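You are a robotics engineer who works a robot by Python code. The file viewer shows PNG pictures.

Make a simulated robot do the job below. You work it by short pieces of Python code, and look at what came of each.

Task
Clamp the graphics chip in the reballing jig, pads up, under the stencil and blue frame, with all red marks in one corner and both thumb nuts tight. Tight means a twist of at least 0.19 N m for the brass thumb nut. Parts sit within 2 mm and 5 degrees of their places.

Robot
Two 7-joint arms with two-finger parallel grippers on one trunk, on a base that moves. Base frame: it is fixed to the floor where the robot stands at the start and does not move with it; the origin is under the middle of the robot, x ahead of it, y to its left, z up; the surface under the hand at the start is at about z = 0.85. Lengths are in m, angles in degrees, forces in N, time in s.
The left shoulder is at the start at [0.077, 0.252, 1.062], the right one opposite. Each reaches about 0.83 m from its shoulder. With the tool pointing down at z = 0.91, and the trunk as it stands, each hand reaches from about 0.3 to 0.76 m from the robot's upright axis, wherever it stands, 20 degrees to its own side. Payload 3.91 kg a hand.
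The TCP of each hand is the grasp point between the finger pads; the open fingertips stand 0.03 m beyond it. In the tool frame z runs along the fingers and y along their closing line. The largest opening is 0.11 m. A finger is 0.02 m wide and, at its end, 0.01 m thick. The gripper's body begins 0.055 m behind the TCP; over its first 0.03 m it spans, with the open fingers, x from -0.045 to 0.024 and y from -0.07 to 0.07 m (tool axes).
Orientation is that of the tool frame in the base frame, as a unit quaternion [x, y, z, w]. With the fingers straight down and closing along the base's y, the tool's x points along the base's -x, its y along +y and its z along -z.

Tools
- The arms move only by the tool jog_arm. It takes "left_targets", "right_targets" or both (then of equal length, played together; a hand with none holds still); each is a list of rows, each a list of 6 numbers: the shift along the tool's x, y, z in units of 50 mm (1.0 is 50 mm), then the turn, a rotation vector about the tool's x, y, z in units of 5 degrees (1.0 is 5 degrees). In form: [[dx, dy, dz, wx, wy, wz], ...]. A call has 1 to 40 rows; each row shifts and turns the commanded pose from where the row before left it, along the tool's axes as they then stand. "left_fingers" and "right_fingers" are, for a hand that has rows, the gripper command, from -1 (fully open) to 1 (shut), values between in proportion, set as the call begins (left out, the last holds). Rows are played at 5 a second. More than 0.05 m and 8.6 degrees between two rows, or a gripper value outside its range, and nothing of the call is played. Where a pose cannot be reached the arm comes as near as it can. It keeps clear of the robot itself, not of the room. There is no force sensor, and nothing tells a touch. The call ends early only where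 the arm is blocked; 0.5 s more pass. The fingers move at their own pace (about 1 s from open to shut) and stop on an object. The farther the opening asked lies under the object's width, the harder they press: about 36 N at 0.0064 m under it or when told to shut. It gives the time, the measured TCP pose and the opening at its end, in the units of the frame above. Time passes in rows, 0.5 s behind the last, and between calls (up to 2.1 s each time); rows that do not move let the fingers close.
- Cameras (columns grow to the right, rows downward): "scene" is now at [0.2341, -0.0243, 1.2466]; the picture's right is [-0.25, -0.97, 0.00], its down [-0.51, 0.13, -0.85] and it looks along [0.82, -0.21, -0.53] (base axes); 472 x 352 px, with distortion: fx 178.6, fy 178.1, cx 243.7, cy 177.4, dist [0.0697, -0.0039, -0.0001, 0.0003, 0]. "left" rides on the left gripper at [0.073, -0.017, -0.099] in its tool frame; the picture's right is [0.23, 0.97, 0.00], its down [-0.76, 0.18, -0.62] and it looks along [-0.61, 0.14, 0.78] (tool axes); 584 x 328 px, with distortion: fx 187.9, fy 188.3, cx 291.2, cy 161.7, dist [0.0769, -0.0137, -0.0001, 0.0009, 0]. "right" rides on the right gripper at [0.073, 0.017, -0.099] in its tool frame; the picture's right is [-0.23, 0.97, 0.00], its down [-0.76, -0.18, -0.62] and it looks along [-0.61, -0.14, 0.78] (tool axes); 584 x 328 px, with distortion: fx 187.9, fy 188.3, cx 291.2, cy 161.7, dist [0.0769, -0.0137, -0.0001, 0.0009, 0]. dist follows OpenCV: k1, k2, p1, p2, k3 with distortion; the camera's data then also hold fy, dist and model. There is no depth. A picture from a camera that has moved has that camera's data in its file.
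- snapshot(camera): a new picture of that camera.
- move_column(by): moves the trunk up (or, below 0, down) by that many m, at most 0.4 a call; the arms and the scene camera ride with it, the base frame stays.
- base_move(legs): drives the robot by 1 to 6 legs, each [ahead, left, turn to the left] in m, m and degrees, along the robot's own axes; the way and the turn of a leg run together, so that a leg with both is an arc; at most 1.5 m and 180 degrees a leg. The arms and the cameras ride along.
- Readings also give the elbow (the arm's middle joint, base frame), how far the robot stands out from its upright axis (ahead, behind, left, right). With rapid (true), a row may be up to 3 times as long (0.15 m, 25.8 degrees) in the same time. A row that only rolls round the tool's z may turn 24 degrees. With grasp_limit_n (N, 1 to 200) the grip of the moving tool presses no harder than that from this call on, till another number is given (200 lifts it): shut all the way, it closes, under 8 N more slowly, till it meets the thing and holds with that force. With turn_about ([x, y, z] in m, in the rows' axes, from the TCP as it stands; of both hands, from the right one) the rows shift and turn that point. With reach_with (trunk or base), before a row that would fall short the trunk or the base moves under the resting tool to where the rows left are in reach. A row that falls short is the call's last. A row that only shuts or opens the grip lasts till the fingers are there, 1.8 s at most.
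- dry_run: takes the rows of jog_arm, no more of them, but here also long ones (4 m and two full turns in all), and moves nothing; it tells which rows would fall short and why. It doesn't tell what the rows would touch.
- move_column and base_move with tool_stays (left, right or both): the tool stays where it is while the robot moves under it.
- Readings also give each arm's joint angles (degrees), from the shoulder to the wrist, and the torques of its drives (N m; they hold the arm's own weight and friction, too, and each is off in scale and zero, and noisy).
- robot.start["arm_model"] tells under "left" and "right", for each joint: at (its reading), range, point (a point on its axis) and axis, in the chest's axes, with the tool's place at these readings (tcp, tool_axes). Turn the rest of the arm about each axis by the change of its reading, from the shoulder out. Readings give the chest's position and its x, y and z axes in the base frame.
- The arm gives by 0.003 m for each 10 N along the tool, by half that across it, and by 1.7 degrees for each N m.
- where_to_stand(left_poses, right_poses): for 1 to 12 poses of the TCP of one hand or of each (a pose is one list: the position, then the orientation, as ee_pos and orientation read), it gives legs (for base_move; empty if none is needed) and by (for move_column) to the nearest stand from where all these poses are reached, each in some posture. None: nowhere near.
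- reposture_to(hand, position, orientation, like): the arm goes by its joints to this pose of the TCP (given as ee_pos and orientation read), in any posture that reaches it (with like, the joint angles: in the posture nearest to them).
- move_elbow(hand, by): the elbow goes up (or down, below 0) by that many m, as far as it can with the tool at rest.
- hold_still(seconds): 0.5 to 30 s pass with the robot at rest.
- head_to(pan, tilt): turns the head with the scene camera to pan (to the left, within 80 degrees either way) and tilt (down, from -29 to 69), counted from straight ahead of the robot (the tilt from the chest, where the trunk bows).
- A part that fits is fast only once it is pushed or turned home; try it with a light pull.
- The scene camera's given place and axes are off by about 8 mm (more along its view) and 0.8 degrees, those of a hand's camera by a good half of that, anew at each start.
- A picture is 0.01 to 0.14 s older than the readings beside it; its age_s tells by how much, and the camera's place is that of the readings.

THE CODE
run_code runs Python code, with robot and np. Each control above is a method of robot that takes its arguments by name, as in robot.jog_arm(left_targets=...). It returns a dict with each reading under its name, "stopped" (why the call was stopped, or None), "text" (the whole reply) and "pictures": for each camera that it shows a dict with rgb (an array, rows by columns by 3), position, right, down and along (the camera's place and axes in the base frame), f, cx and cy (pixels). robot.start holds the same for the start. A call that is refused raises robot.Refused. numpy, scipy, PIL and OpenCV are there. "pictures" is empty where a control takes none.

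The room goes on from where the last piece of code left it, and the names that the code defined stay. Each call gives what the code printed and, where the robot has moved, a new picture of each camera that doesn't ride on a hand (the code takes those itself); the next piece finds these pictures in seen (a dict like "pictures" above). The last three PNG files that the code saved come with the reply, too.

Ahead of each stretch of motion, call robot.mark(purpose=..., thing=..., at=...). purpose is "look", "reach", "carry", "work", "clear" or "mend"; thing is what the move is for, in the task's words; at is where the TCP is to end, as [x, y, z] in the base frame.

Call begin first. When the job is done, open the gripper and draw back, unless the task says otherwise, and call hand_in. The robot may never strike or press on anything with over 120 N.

Request:
begin()

```text
The code runs in /workdir/runs/start0.
t: 0.0
left_ee_pos: [0.4263, 0.0662, 1.2104]
left_orientation: [0.001, 1.0, 0.0, 0.0]
left_finger_gap: 0.1097
left_joint angles: [157.4, 17.5, -76.7, 82.4, 123.3, -115.2, 76.6]
left_joint torques: [13.42, 2.51, 5.75, -3.35, 0.14, 0.13, 0.07]
left_elbow: [0.3407, 0.3231, 1.2524]
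right_ee_pos: [0.3588, -0.2946, 1.1392]
right_orientation: [0.0, 1.0, 0.0, 0.001]
right_finger_gap: 0.1099
right_joint angles: [26.8, 131.4, 37.0, 116.2, 139.1, -92.5, 43.5]
right_joint torques: [6.91, 5.1, 4.11, -3.87, -0.09, -0.08, -0.01]
right_elbow: [0.1229, -0.4921, 1.2892]
trunk travel left (down, up): [-0.325, 0.189]
robot x, y, heading: [0.0011, -0.0015, 0.2]
stands out: [0.472, 0.311, 0.397, 0.57]
chest position: [0.0598, 0.0006, 1.0727]
chest axes: [[0.8457, 0.0, -0.5337], [0.0, 1.0, 0.0], [0.5337, 0.0, 0.8457]]
head pan, tilt: [-14.3, 32.1]
at 0 s; pictures: scene
```

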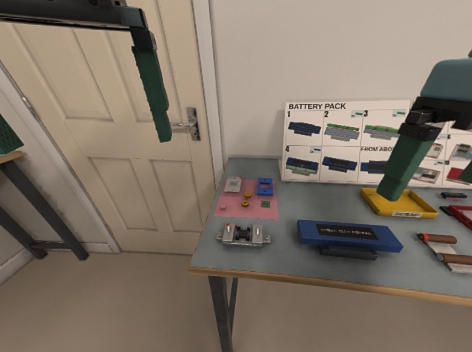

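```python
import numpy as np, cv2
from PIL import Image
print({k:(v if k not in('pictures','text') else '...') for k,v in robot.start.items()})
for c in ['scene','left','right']:
    r=robot.snapshot(camera=c)
    p=r['pictures'][c]
    print(c,{k:v for k,v in p.items() if k!='rgb'})
    im=Image.fromarray(p['rgb'])
    im=im.resize((im.width*3,im.height*3),Image.LANCZOS); im.save(f'{c}0.png')
```

```text
{'stopped': None, 'text': '...', 't': 0.0, 'left_ee_pos': [0.4263, 0.0662, 1.2104], 'left_orientation': [0.001, 1.0, 0.0, 0.0], 'left_finger_gap': 0.1097, 'left_joint angles': [157.4, 17.5, -76.7, 82.4, 123.3, -115.2, 76.6], 'left_joint torques': [13.42, 2.51, 5.75, -3.35, 0.14, 0.13, 0.07], 'left_elbow': [0.3407, 0.3231, 1.2524], 'right_ee_pos': [0.3588, -0.2946, 1.1392], 'right_orientation': [0.0, 1.0, 0.0, 0.001], 'right_finger_gap': 0.1099, 'right_joint angles': [26.8, 131.4, 37.0, 116.2, 139.1, -92.5, 43.5], 'right_joint torques': [6.91, 5.1, 4.11, -3.87, -0.09, -0.08, -0.01], 'right_elbow': [0.1229, -0.4921, 1.2892], 'trunk travel left (down, up)': [-0.325, 0.189], 'robot x, y, heading': [0.0011, -0.0015, 0.2], 'stands out': [0.472, 0.311, 0.397, 0.57], 'chest position': [0.0598, 0.0006, 1.0727], 'chest axes': [[0.8457, 0.0, -0.5337], [0.0, 1.0, 0.0], [0.5337, 0.0, 0.8457]], 'head pan, tilt': [-14.3, 32.1], 'pictures': '...', 'arm_model': {'left': {'at': [157.39, 17.52, -76.73, 82.43, 123.31, -115.17, 76.6], 'range': [[-66.0, 170.0], [-23.0, 147.0], [-147.0, 147.0], [2.0, 144.0], [-164.0, 164.0], [-115.0, 115.0], [-172.0, 172.0]], 'point': [[0.02, 0.182, 0.0], [0.02, 0.252, 0.0], [0.0566, 0.2821, 0.0879], [0.139, 0.3243, 0.3037], [0.1454, 0.2504, 0.3748], [0.135, 0.0665, 0.4734], [0.1643, 0.0665, 0.4268]], 'axis': [[0.0, -1.0, 0.0], [-0.9231, 0.0, 0.3844], [-0.3666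, -0.301, -0.8803], [0.9251, -0.2188, -0.3104], [0.0501, 0.8804, -0.4715], [-0.8227, -0.2314, -0.5193], [-0.5338, 0.0002, 0.8456]], 'slides': [False, False, False, False, False, False, False], 'tcp': [0.2364, 0.0665, 0.3127], 'tool_axes': [[-0.8456, 0.0004, -0.5338], [0.0004, 1.0, 0.0001], [0.5338, -0.0002, -0.8456]]}, 'right': {'at': [26.77, 131.4, 37.01, 116.16, 139.07, -92.53, 43.52], 'range': [[-66.0, 170.0], [-23.0, 147.0], [-147.0, 147.0], [2.0, 144.0], [-164.0, 164.0], [-115.0, 115.0], [-172.0, 172.0]], 'point': [[0.02, -0.182, 0.0], [0.02, -0.252, 0.0], [-0.0097, -0.3269, 0.0589], [-0.0638, -0.4897, 0.2194], [-0.0072, -0.437, 0.2871], [0.1157, -0.2933, 0.3757], [0.1451, -0.2933, 0.3292]], 'axis': [[0.0, -1.0, 0.0], [-0.8928, 0.0, -0.4504], [-0.2978, -0.7502, 0.5904], [-0.8072, 0.528, 0.2637], [0.5887, 0.688, 0.4244], [0.5819, -0.7251, 0.3683], [0.5345, -0.0003, -0.8452]], 'slides': [False, False, False, False, False, False, False], 'tcp': [0.2173, -0.2933, 0.2151], 'tool_axes': [[-0.8452, -0.0001, -0.5345], [0.0001, 1.0, -0.0003], [0.5345, -0.0003, -0.8452]]}}}
scene {'position': array([ 0.2341, -0.0243,  1.2466]), 'right': array([-0.2471, -0.969 ,  0.    ]), 'down': array([-0.5142,  0.1311, -0.8476]), 'along': array([ 0.8213, -0.2094, -0.5307]), 'f': 178.6, 'cx': 243.7, 'cy': 177.4, 'fy': 178.1, 'dist': array([ 0.0697, -0.0039, -0.0001,  0.0003,  0.    ]), 'model': 'radial', 'age_s': 0.092}
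left {'position': array([0.3525, 0.0493, 1.3094]), 'right': array([-2.270e-01,  9.739e-01, -4.000e-04]), 'down': array([0.7614, 0.1778, 0.6234]), 'along': array([ 0.6072,  0.1412, -0.7819]), 'f': 187.9, 'cx': 291.2, 'cy': 161.7, 'fy': 188.3, 'dist': array([ 0.0769, -0.0137, -0.0001,  0.0009,  0.    ]), 'model': 'radial', 'age_s': 0.093}
right {'position': array([ 0.2855, -0.2752,  1.2378]), 'right': array([ 2.296e-01,  9.734e-01, -6.000e-04]), 'down': array([ 0.7606, -0.179 ,  0.6241]), 'along': array([ 0.6073, -0.1438, -0.7813]), 'f': 187.9, 'cx': 291.2, 'cy': 161.7, 'fy': 188.3, 'dist': array([ 0.0769, -0.0137, -0.0001,  0.0009,  0.    ]), 'model': 'radial', 'age_s': 0.07}
at 0 s; pictures: scene0.png, left0.png, right0.png
```

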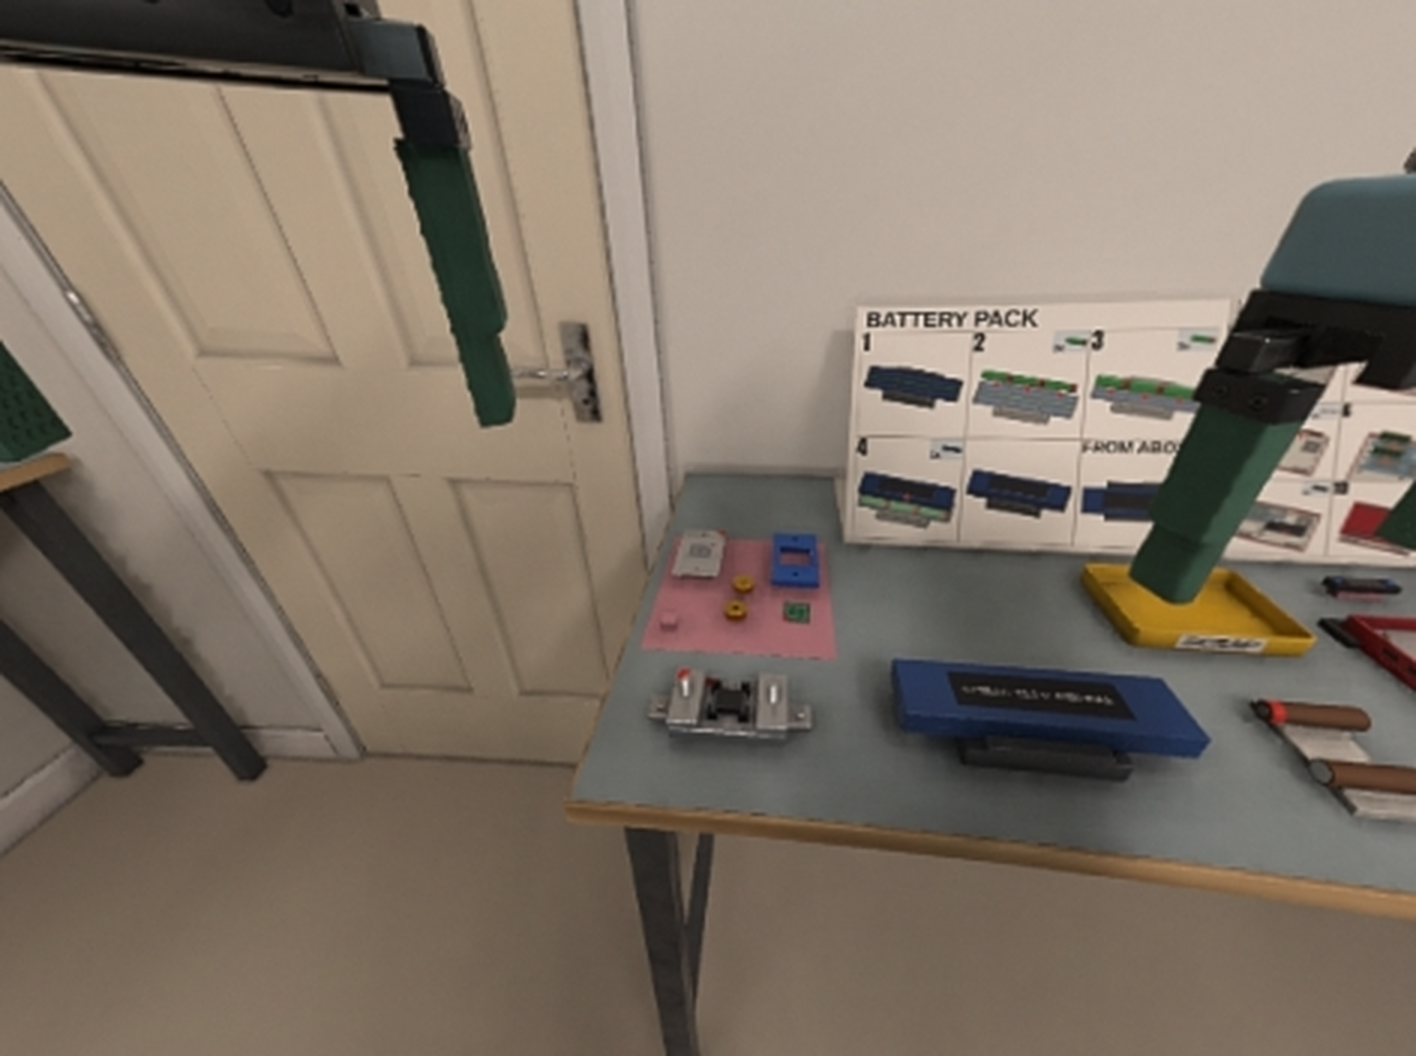

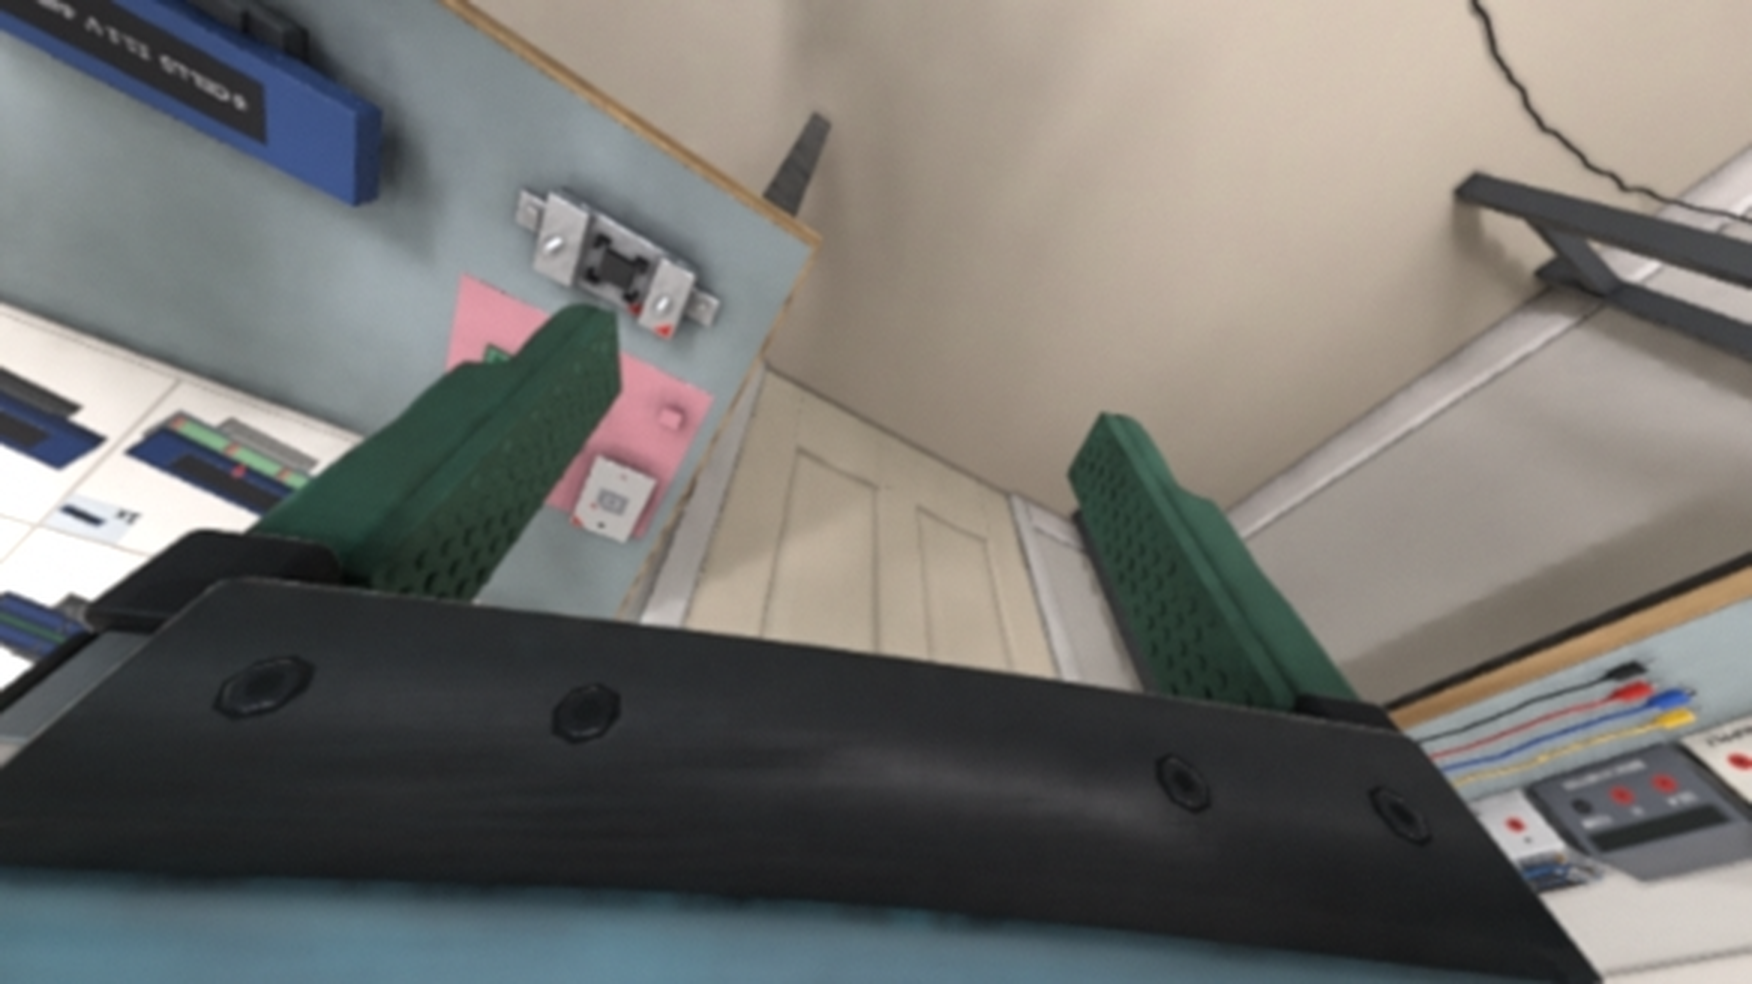

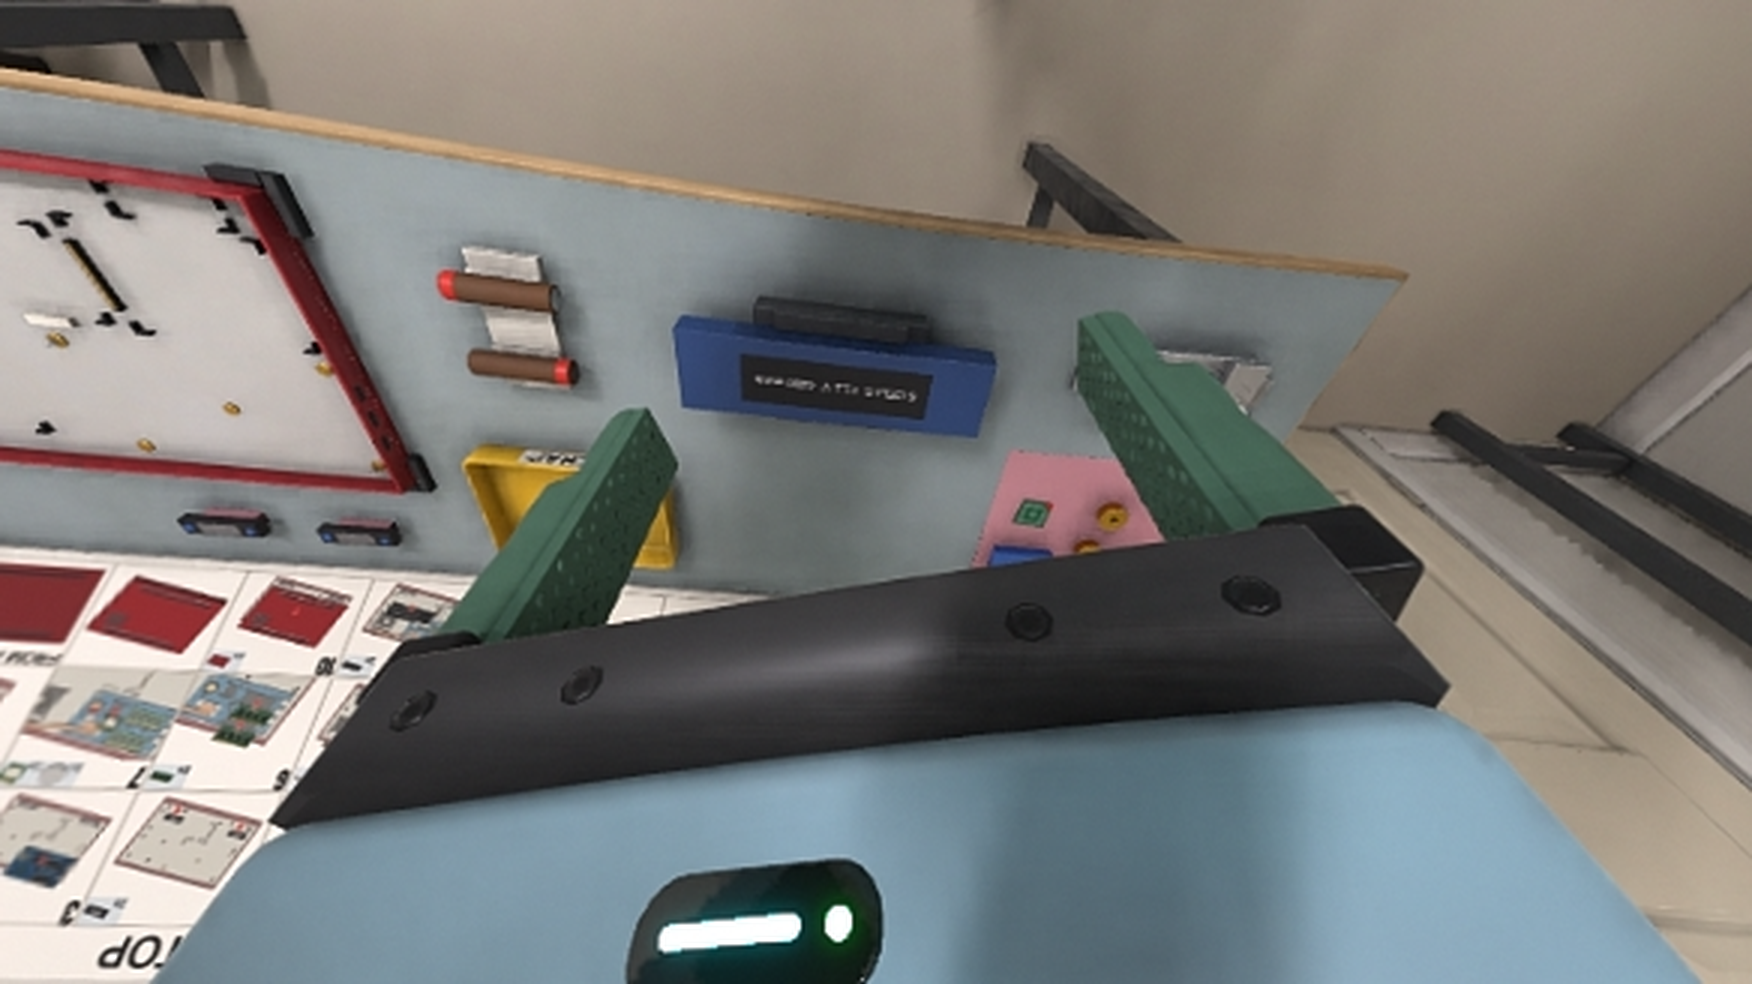

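```python
from scipy.spatial.transform import Rotation as R
def K(p): return np.array([[p['f'],0,p['cx']],[0,p['fy'],p['cy']],[0,0,1.]])
def Rc(p): return np.array([p['right'],p['down'],p['along']])
def proj(p,P):
    P=np.asarray(P,float); sh=P.shape[:-1]
    q=(P.reshape(-1,3)-p['position'])@Rc(p).T
    x=q[:,0]/q[:,2]; y=q[:,1]/q[:,2]
    k1,k2,p1,p2,k3=p['dist']; r2=x*x+y*y
    d=1+k1*r2+k2*r2*r2+k3*r2**3
    u=p['f']*(x*d+2*p1*x*y+p2*(r2+2*x*x))+p['cx']
    v=p['fy']*(y*d+p1*(r2+2*y*y)+2*p2*x*y)+p['cy']
    return np.stack([u,v],-1).reshape(*sh,2)
def ray(p,uv):
    q=cv2.undistortPointsIter(np.array([[uv]],float),K(p),np.array(p['dist'],float),None,None,(3,50,1e-9))[0,0]
    d=Rc(p).T@np.array([q[0],q[1],1]); return d/np.linalg.norm(d)
def hit(p,uv,z):
    d=ray(p,uv); return p['position']+d*(z-p['position'][2])/d[2]
def tri(obs):
    A=np.zeros((3,3));b=np.zeros(3)
    for p,uv in obs:
        d=ray(p,uv);M=np.eye(3)-np.outer(d,d);A+=M;b+=M@p['position']
    X=np.linalg.solve(A,b)
    return X,[np.round(proj(p,X)-uv,1) for p,uv in obs]
def crop(p,u0,v0,u1,v1,s=10,name='c.png',grid=10):
    im=cv2.resize(p['rgb'][v0:v1,u0:u1],None,fx=s,fy=s,interpolation=cv2.INTER_CUBIC)
    im=np.ascontiguousarray(im)
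    if grid:
        for u in range((u0//grid+1)*grid,u1,grid):
            x=int((u-u0+.5)*s); cv2.line(im,(x,0),(x,8),(255,255,0),1); cv2.putText(im,str(u),(x-12,20),0,0.4,(255,255,0),1)
        for v in range((v0//grid+1)*grid,v1,grid):
            y=int((v-v0+.5)*s); cv2.line(im,(0,y),(8,y),(255,255,0),1); cv2.putText(im,str(v),(10,y+4),0,0.4,(255,255,0),1)
    if name: Image.fromarray(im).save(name)
    return im
def ortho(p,cx,cy,z,hx,hy,res=0.0002,name='o.png',grid=0.01):
    # picture up = +x, picture left = +y
    n=int(2*hx/res);m=int(2*hy/res)
    xs=cx+hx-(np.arange(n)+.5)*res; ys=cy+hy-(np.arange(m)+.5)*res
    X,Y=np.meshgrid(xs,ys,indexing='ij')
    uv=proj(p,np.stack([X,Y,np.full_like(X,z)],-1)).astype(np.float32)
    im=cv2.remap(p['rgb'],uv[...,0],uv[...,1],cv2.INTER_CUBIC)
    if grid:
        for x in np.arange(np.ceil((cx-hx)/grid)*grid,cx+hx,grid):
            r=int((cx+hx-x)/res); cv2.line(im,(0,r),(10,r),(255,255,0),1); cv2.putText(im,f'{x:.3f}',(12,r+4),0,0.4,(255,255,0),1)
            for y in np.arange(np.ceil((cy-hy)/grid)*grid,cy+hy,grid):
                c=int((cy+hy-y)/res); cv2.circle(im,(c,r),1,(0,255,255),-1)
        for i,y in enumerate(np.arange(np.ceil((cy-hy)/grid)*grid,cy+hy,grid)):
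            c=int((cy+hy-y)/res); cv2.line(im,(c,0),(c,10),(255,255,0),1); cv2.putText(im,f'{y:.3f}',(c-18,22+12*(i%2)),0,0.4,(255,255,0),1)
    if name: Image.fromarray(im).save(name)
    return im
def snap(c):
    r=robot.snapshot(camera=c); return r['pictures'][c]
S0=snap('scene');L0=snap('left');R0=snap('right')
crop(S0,205,168,290,256,12,'a.png');crop(L0,140,50,250,190,8,'b.png');crop(R0,315,105,435,195,10,'c.png')
for uv in [(243,233),(233,185),(265,187),(265,204),(245,203),(247,194),(223,207),(189,268)]: print(uv,hit(S0,uv,0.85))
```

```text
(243, 233) [ 0.56533793 -0.10673021  0.85      ]
(233, 185) [ 0.80372695 -0.1262888   0.85      ]
(265, 187) [ 0.75997072 -0.2429626   0.85      ]
(265, 204) [ 0.66591532 -0.20849854  0.85      ]
(245, 203) [ 0.68744215 -0.14444137  0.85      ]
(247, 194) [ 0.73425672 -0.16421594  0.85      ]
(223, 207) [ 0.68591699 -0.0690048   0.85      ]
(189, 268) [0.50045043 0.03653442 0.85      ]
at 0 s; pictures: a.png, b.png, c.png
```

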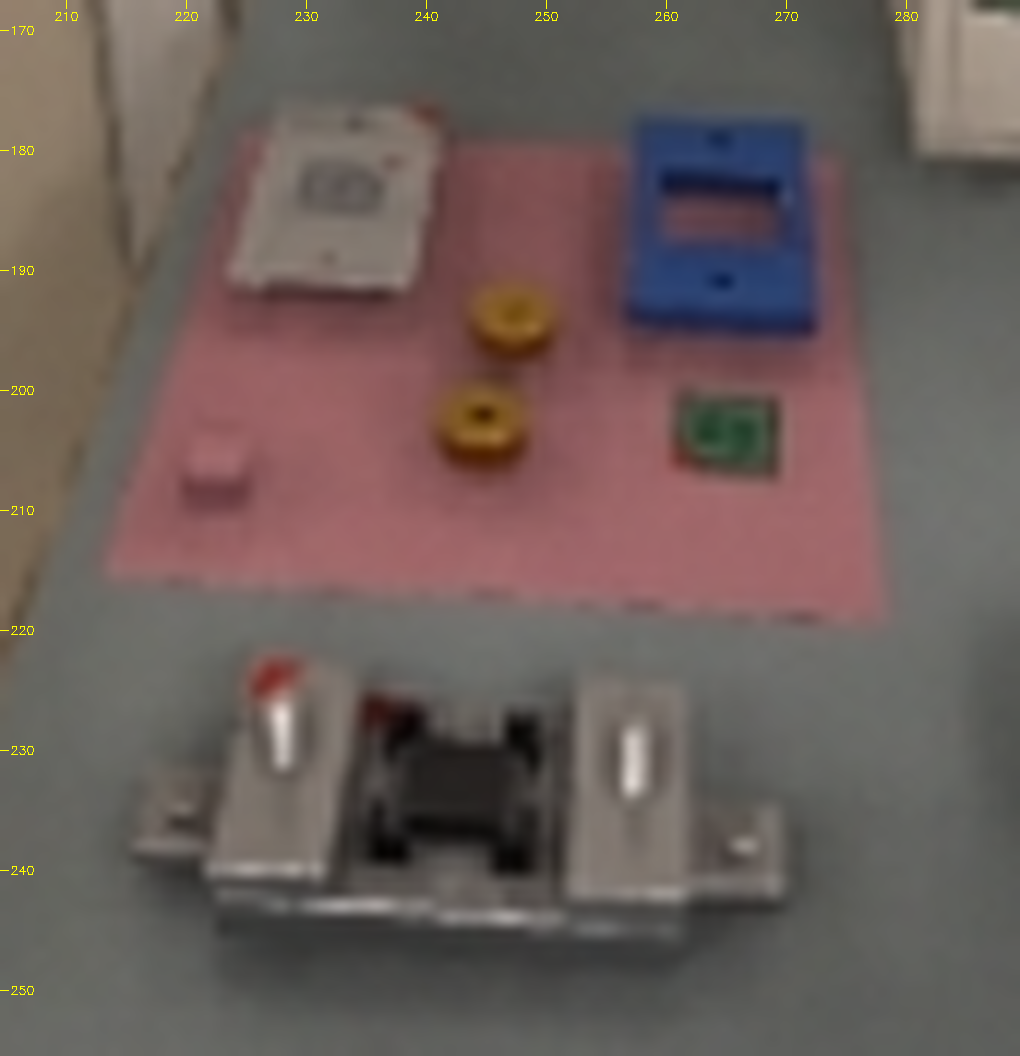

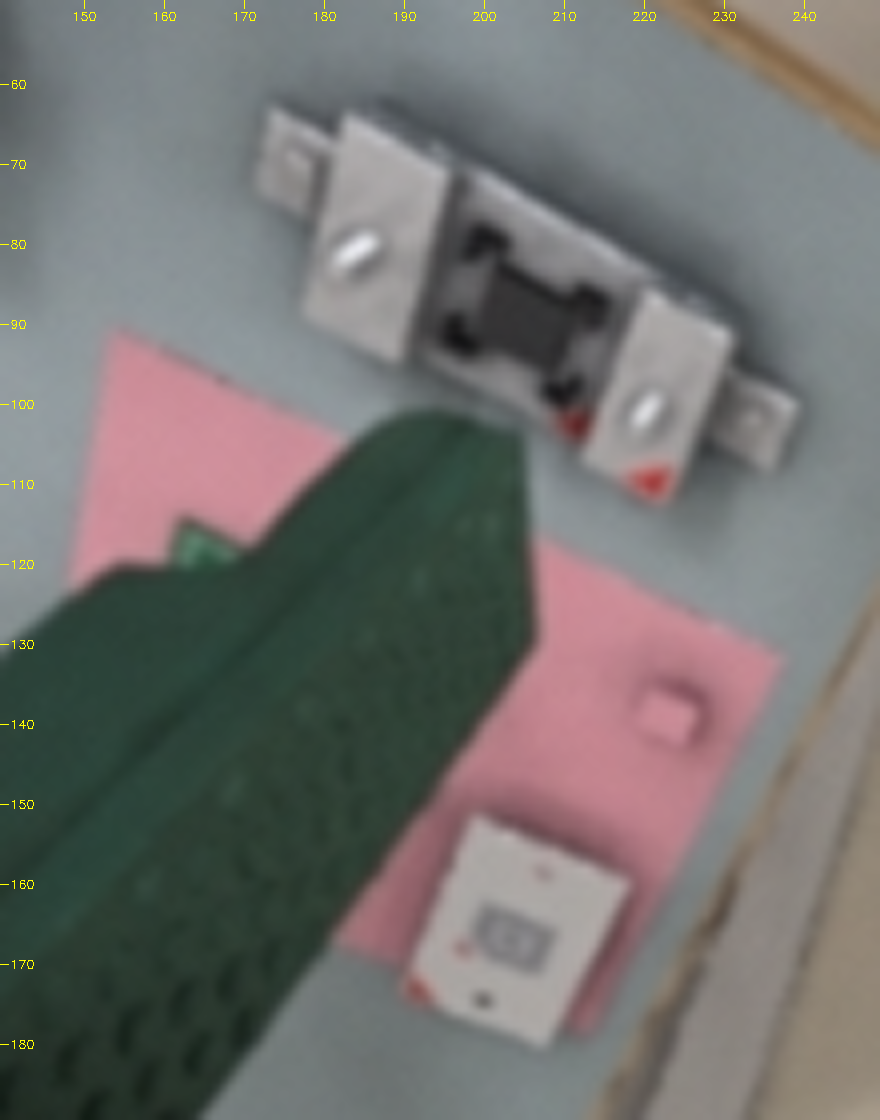

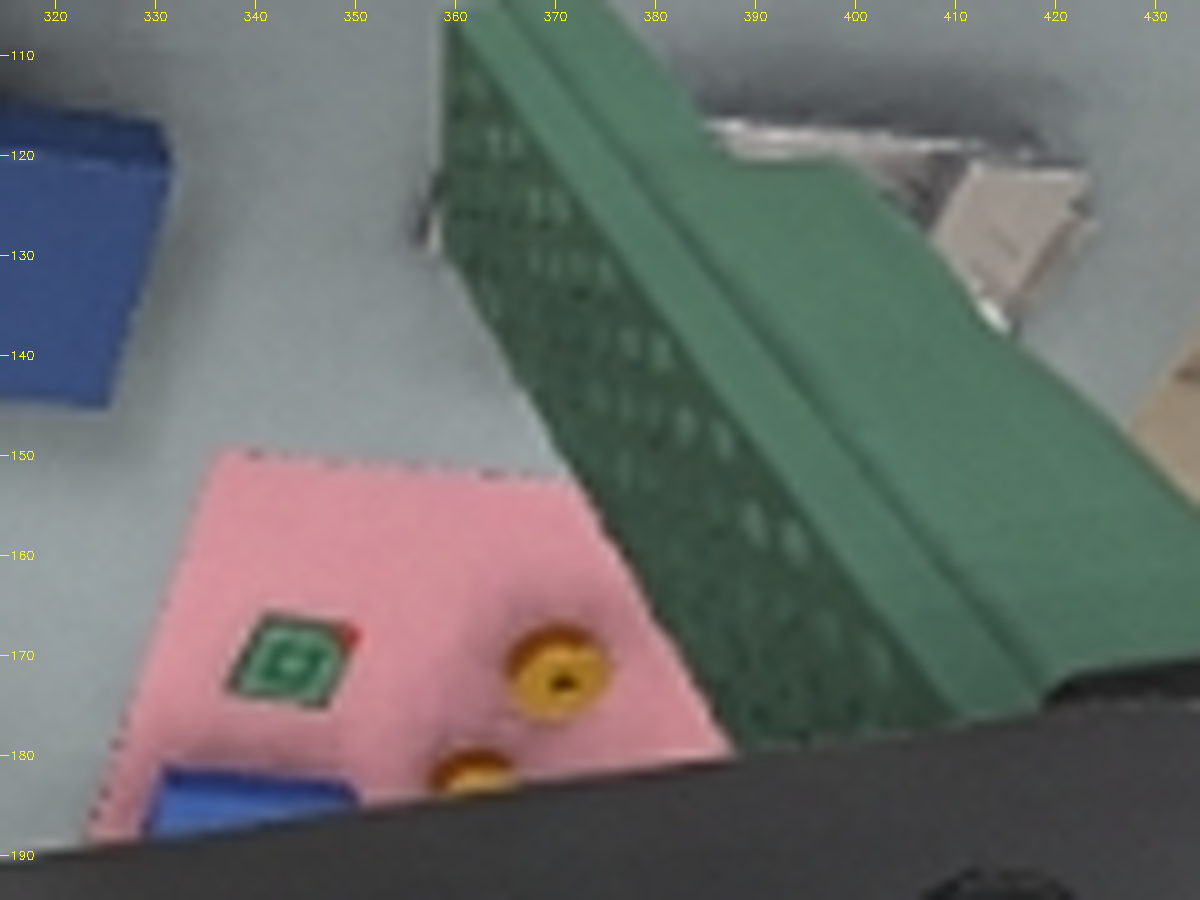

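```python
print('mat near-right',tri([(S0,(278.2,218.7)),(L0,(153.5,90.5)),(R0,(336.3,149.5))]))
print('mat near-left',tri([(S0,(213.3,215.7)),(L0,(237.7,131.5))]))
print('table corner',tri([(S0,(189,267.5)),(L0,(273.5,79.5)),(R0,(469,91.5))]))
print('jig red',tri([(S0,(227.3,224)),(L0,(220.8,109.8))]))
print('jig red2',tri([(S0,(235.8,226.7)),(L0,(211.3,102.3))]))
print('nest',tri([(S0,(242.8,232.7)),(L0,(205.3,88.7))]))
print('block',tri([(S0,(222.6,205.3)),(L0,(223,138.8))]))
print('stencil c',tri([(S0,(232.7,183.1)),(L0,(203.7,167))]))
print('stencil h',tri([(S0,(234,177.7)),(L0,(199.9,174.4))]))
print('stencil h',tri([(S0,(231.7,189)),(L0,(207.5,158.5))]))
print('chip',tri([(S0,(264.9,203.6)),(R0,(343.7,170.5))]))
print('nut',tri([(S0,(244.8,202.1)),(R0,(370.8,172.7))]))
ortho(S0,0.65,-0.13,0.87,0.16,0.14,0.0003,'a.png',0.02);ortho(L0,0.65,-0.13,0.87,0.16,0.14,0.0003,'b.png',0.02);ortho(R0,0.65,-0.13,0.87,0.16,0.14,0.0003,'c.png',0.02);
```

```text
mat near-right (array([ 0.57780635, -0.22466338,  0.85417565]), [array([2.4, 2.4]), array([0.9, 1.7]), array([1.8, 1.7])])
mat near-left (array([ 0.62278676, -0.03177025,  0.87801181]), [array([-0.5,  0.4]), array([-0.6,  0.2])])
table corner (array([0.49397038, 0.03496985, 0.84938086]), [array([0.7, 3.2]), array([-2. ,  4.1]), array([ 3.7, -2.2])])
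jig red (array([ 0.55936758, -0.06437349,  0.90271994]), [array([ 0.1, -0.1]), array([ 0.2, -0.1])])
jig red2 (array([ 0.54780353, -0.08434746,  0.90020065]), [array([ 0.3, -0.2]), array([ 0.4, -0.1])])
nest (array([ 0.51947641, -0.09445019,  0.90571546]), [array([-0.2,  0.1]), array([-0.3,  0. ])])
block (array([ 0.64219165, -0.06311312,  0.89453365]), [array([-0.3,  0.2]), array([-0.4,  0.1])])
stencil c (array([ 0.75115024, -0.11524283,  0.89418999]), [array([-0.2,  0.2]), array([-0.4,  0.1])])
stencil h (array([ 0.77934983, -0.12578321,  0.89787523]), [array([-0.2,  0.2]), array([-0.4,  0.1])])
stencil h (array([ 0.71898354, -0.10491374,  0.8924116 ]), [array([-0.4,  0.3]), array([-0.6,  0.2])])
chip (array([ 0.66573873, -0.21125565,  0.84273832]), [array([0.7, 2. ]), array([0.9, 2.4])])
nut (array([ 0.67755027, -0.14313173,  0.85484996]), [array([0.6, 1.7]), array([0.9, 2.1])])
at 0 s; pictures: a.png, b.png, c.png
```

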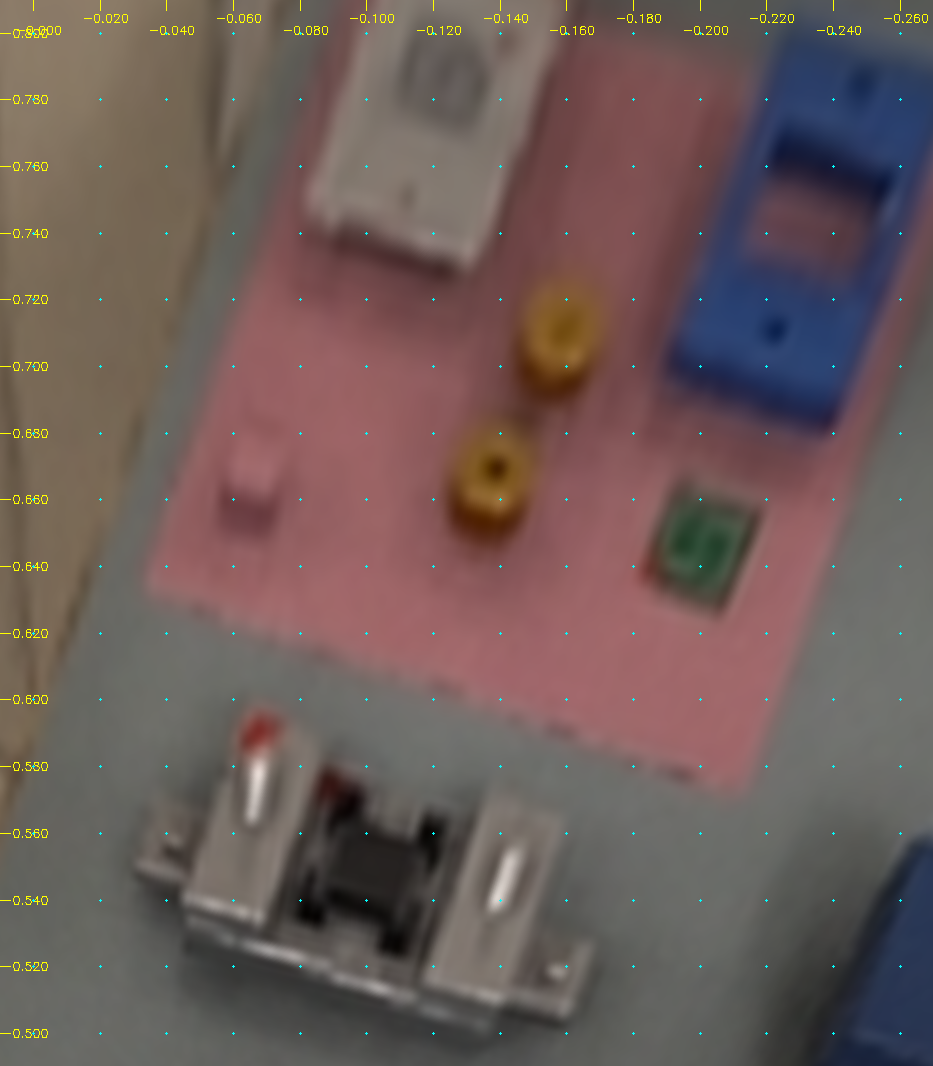

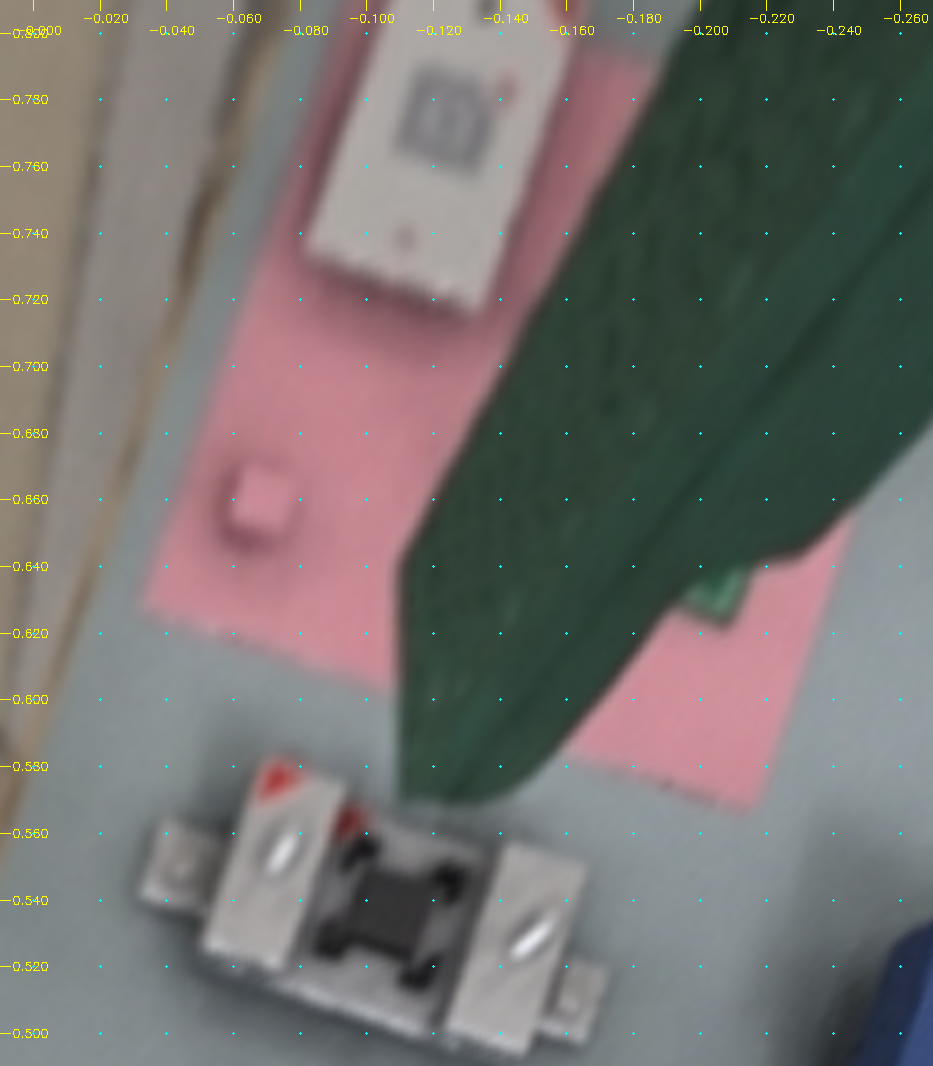

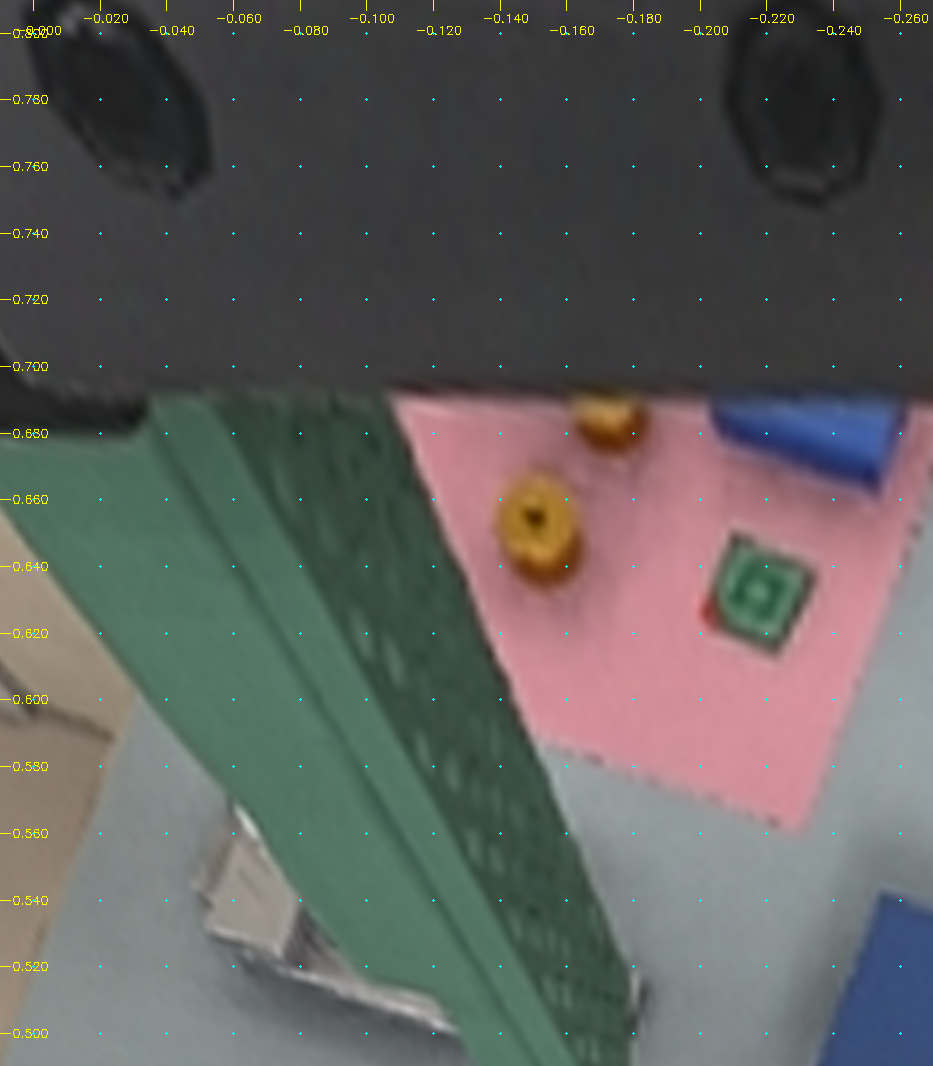

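```python
R_DOWN=R.from_quat([0,1,0,0])
def ori(yaw,pitch=0,roll=0): return R.from_euler('z',yaw,degrees=True)*R_DOWN*R.from_euler('yx',[pitch,roll],degrees=True)
def pose(p,yaw): return list(map(float,p))+list(map(float,ori(yaw).as_quat()))
ps=[pose([0.65,-0.205,0.885],-19),pose([0.54,-0.105,0.91],-109),pose([0.54,-0.105,0.91],71),pose([0.77,-0.125,0.89],-19),pose([0.77,-0.125,0.98],-19),pose([0.73,-0.235,0.89],-19),pose([0.56,-0.07,0.98],-19)]
r=robot.where_to_stand(right_poses=ps); print(r['text'] if 'text' in r else r); print({k:v for k,v in r.items() if k not in('text','pictures')})
```

```text
legs: [[0.225, 0.0, 0.0]]
by: 0.0
{'stopped': None, 'legs': [[0.225, 0.0, 0.0]], 'by': 0.0}
at 0 s; pictures: scene
```

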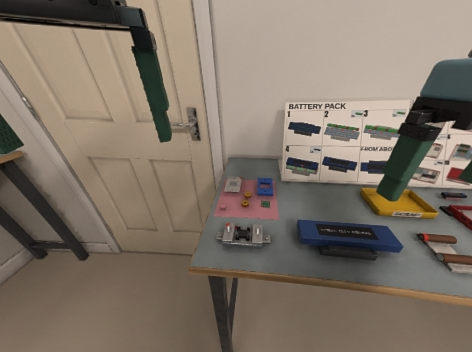

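```python
from scipy.optimize import least_squares
AM=robot.start['arm_model']
def fk(hand,q,cp,ca):
    m=AM[hand]; Rm=np.eye(3); t=np.zeros(3); pts=[]
    for i in range(7):
        a=np.array(m['axis'][i]);a/=np.linalg.norm(a);p=np.array(m['point'][i])
        pts.append(Rm@p+t)
        Ri=R.from_rotvec(a*np.radians(q[i]-m['at'][i])).as_matrix()
        t=t+Rm@(p-Ri@p); Rm=Rm@Ri
    C=np.array(ca).T
    return C@(Rm@np.array(m['tcp'])+t)+cp, C@Rm@np.array(m['tool_axes']).T, [C@p+cp for p in pts]
def ik(hand,P,Rot,q0,cp,ca):
    lo,hi=np.array(AM[hand]['range']).T
    def f(q):
        p,M,_=fk(hand,q,cp,ca)
        return np.r_[(p-P)*1000,np.degrees((Rot.inv()*R.from_matrix(M)).as_rotvec()),(q-q0)*0.003]
    s=least_squares(f,np.clip(q0,lo+.1,hi-.1),bounds=(lo,hi))
    return s.x,np.linalg.norm(s.fun[:6])
st=robot.start; cp=np.array(st['chest position']);ca=st['chest axes']
print(fk('right',st['right_joint angles'],cp,ca)[0])
for d in ([0.12,0,0],[0.16,0.02,0],[0.225,0,0]):
    print(d)
    for p in ps:
        q,e=ik('right',np.array(p[:3]),R.from_quat(p[3:]),np.array(st['right_joint angles']),cp+d,ca); print(np.round(q),round(e,2))
for p in ps:
    print(robot.where_to_stand(right_poses=[p])['text'].replace('\n',' '))
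```

```text
[ 0.35819199 -0.29254161  1.138587  ]
[0.12, 0, 0]
[-27. 147.  49. 100. 113. -65.  72.] 0.0
[-28. 147.  61. 118. 117. -62. 172.] 13.87
[-45. 147.  83. 119.  99. -84.  14.] 0.01
[-58. 147.  90.  84.  88. -65.  71.] 26.02
[-48. 147.  90.  83.  95. -70.  70.] 27.71
[-41. 147.  65.  78. 107. -78.  60.] 0.0
[-41. 147.  90. 115. 105. -82. 101.] 11.3
[0.16, 0.02, 0]
[-16. 147.  37. 111. 117. -56.  72.] 0.0
[-17. 147.  51. 127. 122. -54. 172.] 13.27
[-25. 147.  63. 129. 107. -68.  15.] 0.0
[-56. 147.  90.  86.  90. -78.  72.] 13.29
[-46. 147.  90.  85.  98. -82.  72.] 15.32
[-26. 147.  43.  90. 119. -65.  58.] 0.0
[-39. 147.  90. 120. 108. -87. 107.] 3.5
[0.225, 0, 0]
[-11. 147.  36. 125. 114. -52.  83.] 0.0
[-14. 147.  49. 136. 127. -45. 172.] 21.1
[-42. 147.  84. 139. 100. -82.  33.] 0.01
[-56. 147.  90.  97.  91. -85.  83.] 6.57
[-45. 147.  90.  95. 101. -88.  82.] 8.43
[-17. 147.  36. 107. 119. -57.  68.] 0.0
[-35. 147.  90. 131. 111. -79. 117.] 8.48
legs: [[0.075, 0.0, 0.0]] by: 0.0
legs: [] by: 0.0
legs: [] by: 0.0
legs: [[0.225, 0.0, 0.0]] by: 0.0
legs: [[0.225, 0.0, 0.0]] by: 0.0
legs: [[0.15, 0.0, 0.0]] by: 0.0
legs: [[0.0, 0.075, 0.0]] by: 0.0
at 0 s; pictures: scene
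```

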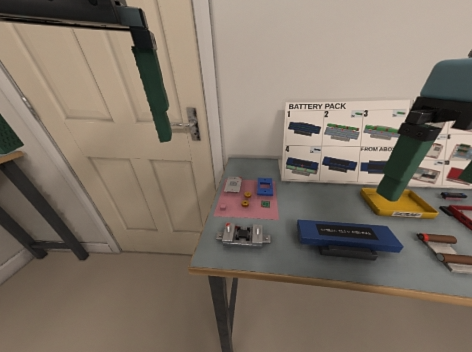

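```python
def ikm(hand,P,Rot,q0,cp,ca):
    lo,hi=np.array(AM[hand]['range']).T
    def f(q):
        p,M,_=fk(hand,q,cp,ca)
        m=np.minimum(q-lo,hi-q)
        return np.r_[(p-P)*1000,np.degrees((Rot.inv()*R.from_matrix(M)).as_rotvec()),(q-q0)*0.001,0.02*np.maximum(0,20-m)]
    s=least_squares(f,np.clip(q0,lo+.1,hi-.1),bounds=(lo,hi))
    return s.x,np.linalg.norm(s.fun[:6])
for (bx,by,h) in [(0.17,0.10,0),(0.17,0.15,0),(0.2,0.15,0),(0.2,0.2,0),(0.16,0.06,15),(0.18,0.12,10)]:
    Rz=R.from_euler('z',h,degrees=True).as_matrix()
    c=Rz@cp+[bx,by,0]; a=(Rz@np.array(ca).T).T
    print(bx,by,h)
    for p in ps:
        q,e=ikm('right',np.array(p[:3]),R.from_quat(p[3:]),np.array(st['right_joint angles']),c,a); print('  ',np.round(q),round(e,2))
print('other bench corner',hit(S0,(23,154),0.85),'its feet',hit(S0,(83,259),0),hit(S0,(41,258),0),'door foot',hit(S0,(122,252),0),hit(S0,(190,256),0))
print('leg', hit(L0,(273,38),0), hit(R0,(346,49),0))
```

```text
0.17 0.1 0
   [-21. 127.  45. 112. 105. -70.  67.] 0.0
   [ -0. 147.  31. 135. 120. -48. 172.] 2.49
   [-31. 128.  69. 135. 101. -79.   8.] 0.0
   [-48. 145.  78.  82.  98. -85.  64.] 0.0
   [-43. 146.  85.  78. 101. -96.  63.] 0.01
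   [-41. 128.  69.  91. 100. -82.  56.] 0.0
   [-35. 134.  86. 127. 110. -90. 100.] 0.0
0.17 0.15 0
   [-11. 127.  30. 110. 110. -64.  57.] 0.0
   [  3. 138.  26. 136. 113. -54. 170.] 0.02
   [ -7. 127.  40. 136. 106. -66.  -4.] 0.0
   [-48. 139.  77.  82.  98. -85.  58.] 0.0
   [-42. 140.  83.  78. 101. -96.  57.] 0.0
   [-30. 128.  52.  88. 107. -76.  47.] 0.0
   [-18. 128.  66. 129. 114. -83.  89.] 0.0
0.2 0.15 0
   [ -4. 127.  23. 117. 110. -61.  59.] 0.0
   [  9. 140.  21. 142. 114. -49. 172.] 0.02
   [ -2. 126.  36. 142. 106. -65.  -1.] 0.0
   [-47. 135.  77.  90.  98. -85.  63.] 0.0
   [-41. 136.  83.  87. 102. -95.  62.] 0.0
   [-20. 127.  39.  96. 111. -70.  49.] 0.0
   [-10. 128.  60. 134. 117. -79.  90.] 0.0
0.2 0.2 0
   [  0. 121.  18. 113. 109. -64.  51.] 0.0
   [ 16. 132.  10. 141. 112. -54. 163.] 0.01
   [  6. 115.  28. 141. 104. -72. -11.] 0.0
   [-46. 130.  76.  89.  98. -85.  57.] 0.0
   [-39. 131.  80.  86. 102. -95.  55.] 0.0
   [-15. 127.  29.  92. 116. -67.  39.] 0.0
   [ 10. 127.  34. 134. 120. -72.  77.] 0.0
0.16 0.06 15
   [  8. 118.  14. 124. 105. -65.  74.] 0.0
   [ 15. 147.  11. 143. 126. -39. 172.] 4.72
   [-42. 112.  82. 144. 100. -90.  20.] 1.55
   [-33. 128.  58.  96. 104. -77.  72.] 0.0
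   [-27. 128.  65.  93. 108. -89.  71.] 0.0
   [ -2. 124.  17. 105. 113. -64.  58.] 0.0
   [ -4. 127.  53. 136. 118. -76. 103.] 0.0
0.18 0.12 10
   [ 10. 115.  12. 122. 104. -68.  66.] 0.0
   [ 17. 140.  10. 144. 119. -48. 172.] 3.53
   [-46. 106.  87. 144. 102. -93.   9.] 3.51
   [-30. 128.  54.  97. 105. -75.  66.] 0.0
   [-24. 128.  60.  93. 110. -87.  64.] 0.0
   [ -3. 123.  18. 103. 113. -65.  51.] 0.0
   [  9. 127.  39. 138. 121. -72.  92.] 0.0
other bench corner [1.31365116 0.7904893  0.85      ] its feet [1.35775809 0.90714914 0.        ] [1.45268307 1.18985726 0.        ] door foot [1.34320372 0.65999158 0.        ] [1.16626207 0.16105077 0.        ]
leg [ 0.51106929 -0.02198197  0.        ] [ 0.53480544 -0.02055088  0.        ]
at 0 s; pictures: none, as the robot has not moved
```

```python
robot.mark(purpose='reach',thing='graphics chip',at=[0.52,-0.135,1.139])
r=robot.base_move(legs=[[0.16,0.16,0]]); print(r['text'])
r=robot.head_to(pan=-48,tilt=45); print(r['text'])
S1=snap('scene');R1=snap('right');L1=snap('left')
def big(p,name,s=3): Image.fromarray(cv2.resize(p['rgb'],None,fx=s,fy=s,interpolation=cv2.INTER_CUBIC)).save(name)
big(S1,'a.png');big(R1,'b.png')
```

```text
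t: 2.1
left_ee_pos: [0.5854, 0.2219, 1.2125]
left_orientation: [0.003, 1.0, 0.001, 0.001]
left_finger_gap: 0.1097
left_joint angles: [157.4, 17.5, -76.7, 82.4, 123.3, -115.2, 76.6]
left_joint torques: [13.58, 2.66, 5.41, -3.23, 0.02, 0.09, 0.11]
left_elbow: [0.501, 0.4821, 1.2558]
right_ee_pos: [0.5156, -0.1373, 1.1388]
right_orientation: [0.002, 1.0, 0.0, 0.001]
right_finger_gap: 0.1099
right_joint angles: [26.8, 131.4, 37.0, 116.2, 139.1, -92.5, 43.5]
right_joint torques: [7.12, 4.98, 4.06, -3.51, -0.11, 0.02, -0.01]
right_elbow: [0.2794, -0.3315, 1.2929]
trunk travel left (down, up): [-0.325, 0.189]
robot x, y, heading: [0.1604, 0.1568, -0.3]
stands out: [0.471, 0.312, 0.395, 0.571]
chest position: [0.2181, 0.1577, 1.0724]
chest axes: [[0.8462, -0.0041, -0.5329], [0.0054, 1.0, 0.0009], [0.5329, -0.0036, 0.8462]]
head pan, tilt: [-14.3, 32.0]
t: 3.9
left_ee_pos: [0.5879, 0.2229, 1.2109]
left_orientation: [0.003, 1.0, 0.0, 0.0]
left_finger_gap: 0.1097
left_joint angles: [157.4, 17.5, -76.7, 82.4, 123.3, -115.2, 76.6]
left_joint torques: [13.36, 2.47, 5.7, -3.33, 0.14, 0.1, 0.1]
left_elbow: [0.5018, 0.481, 1.2549]
right_ee_pos: [0.5173, -0.1359, 1.139]
right_orientation: [0.002, 1.0, 0.0, 0.001]
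right_finger_gap: 0.1099
right_joint angles: [26.8, 131.4, 37.0, 116.2, 139.1, -92.5, 43.5]
right_joint torques: [6.89, 5.11, 4.13, -3.81, -0.06, -0.09, -0.03]
right_elbow: [0.2794, -0.3315, 1.2929]
trunk travel left (down, up): [-0.325, 0.189]
robot x, y, heading: [0.1609, 0.1573, -0.3]
stands out: [0.472, 0.311, 0.397, 0.57]
chest position: [0.2191, 0.1593, 1.0732]
chest axes: [[0.8457, -0.0044, -0.5337], [0.0052, 1.0, 0.0], [0.5337, -0.0028, 0.8457]]
head pan, tilt: [-48.1, 44.9]
at 4 s; pictures: scene, a.png, b.png
```

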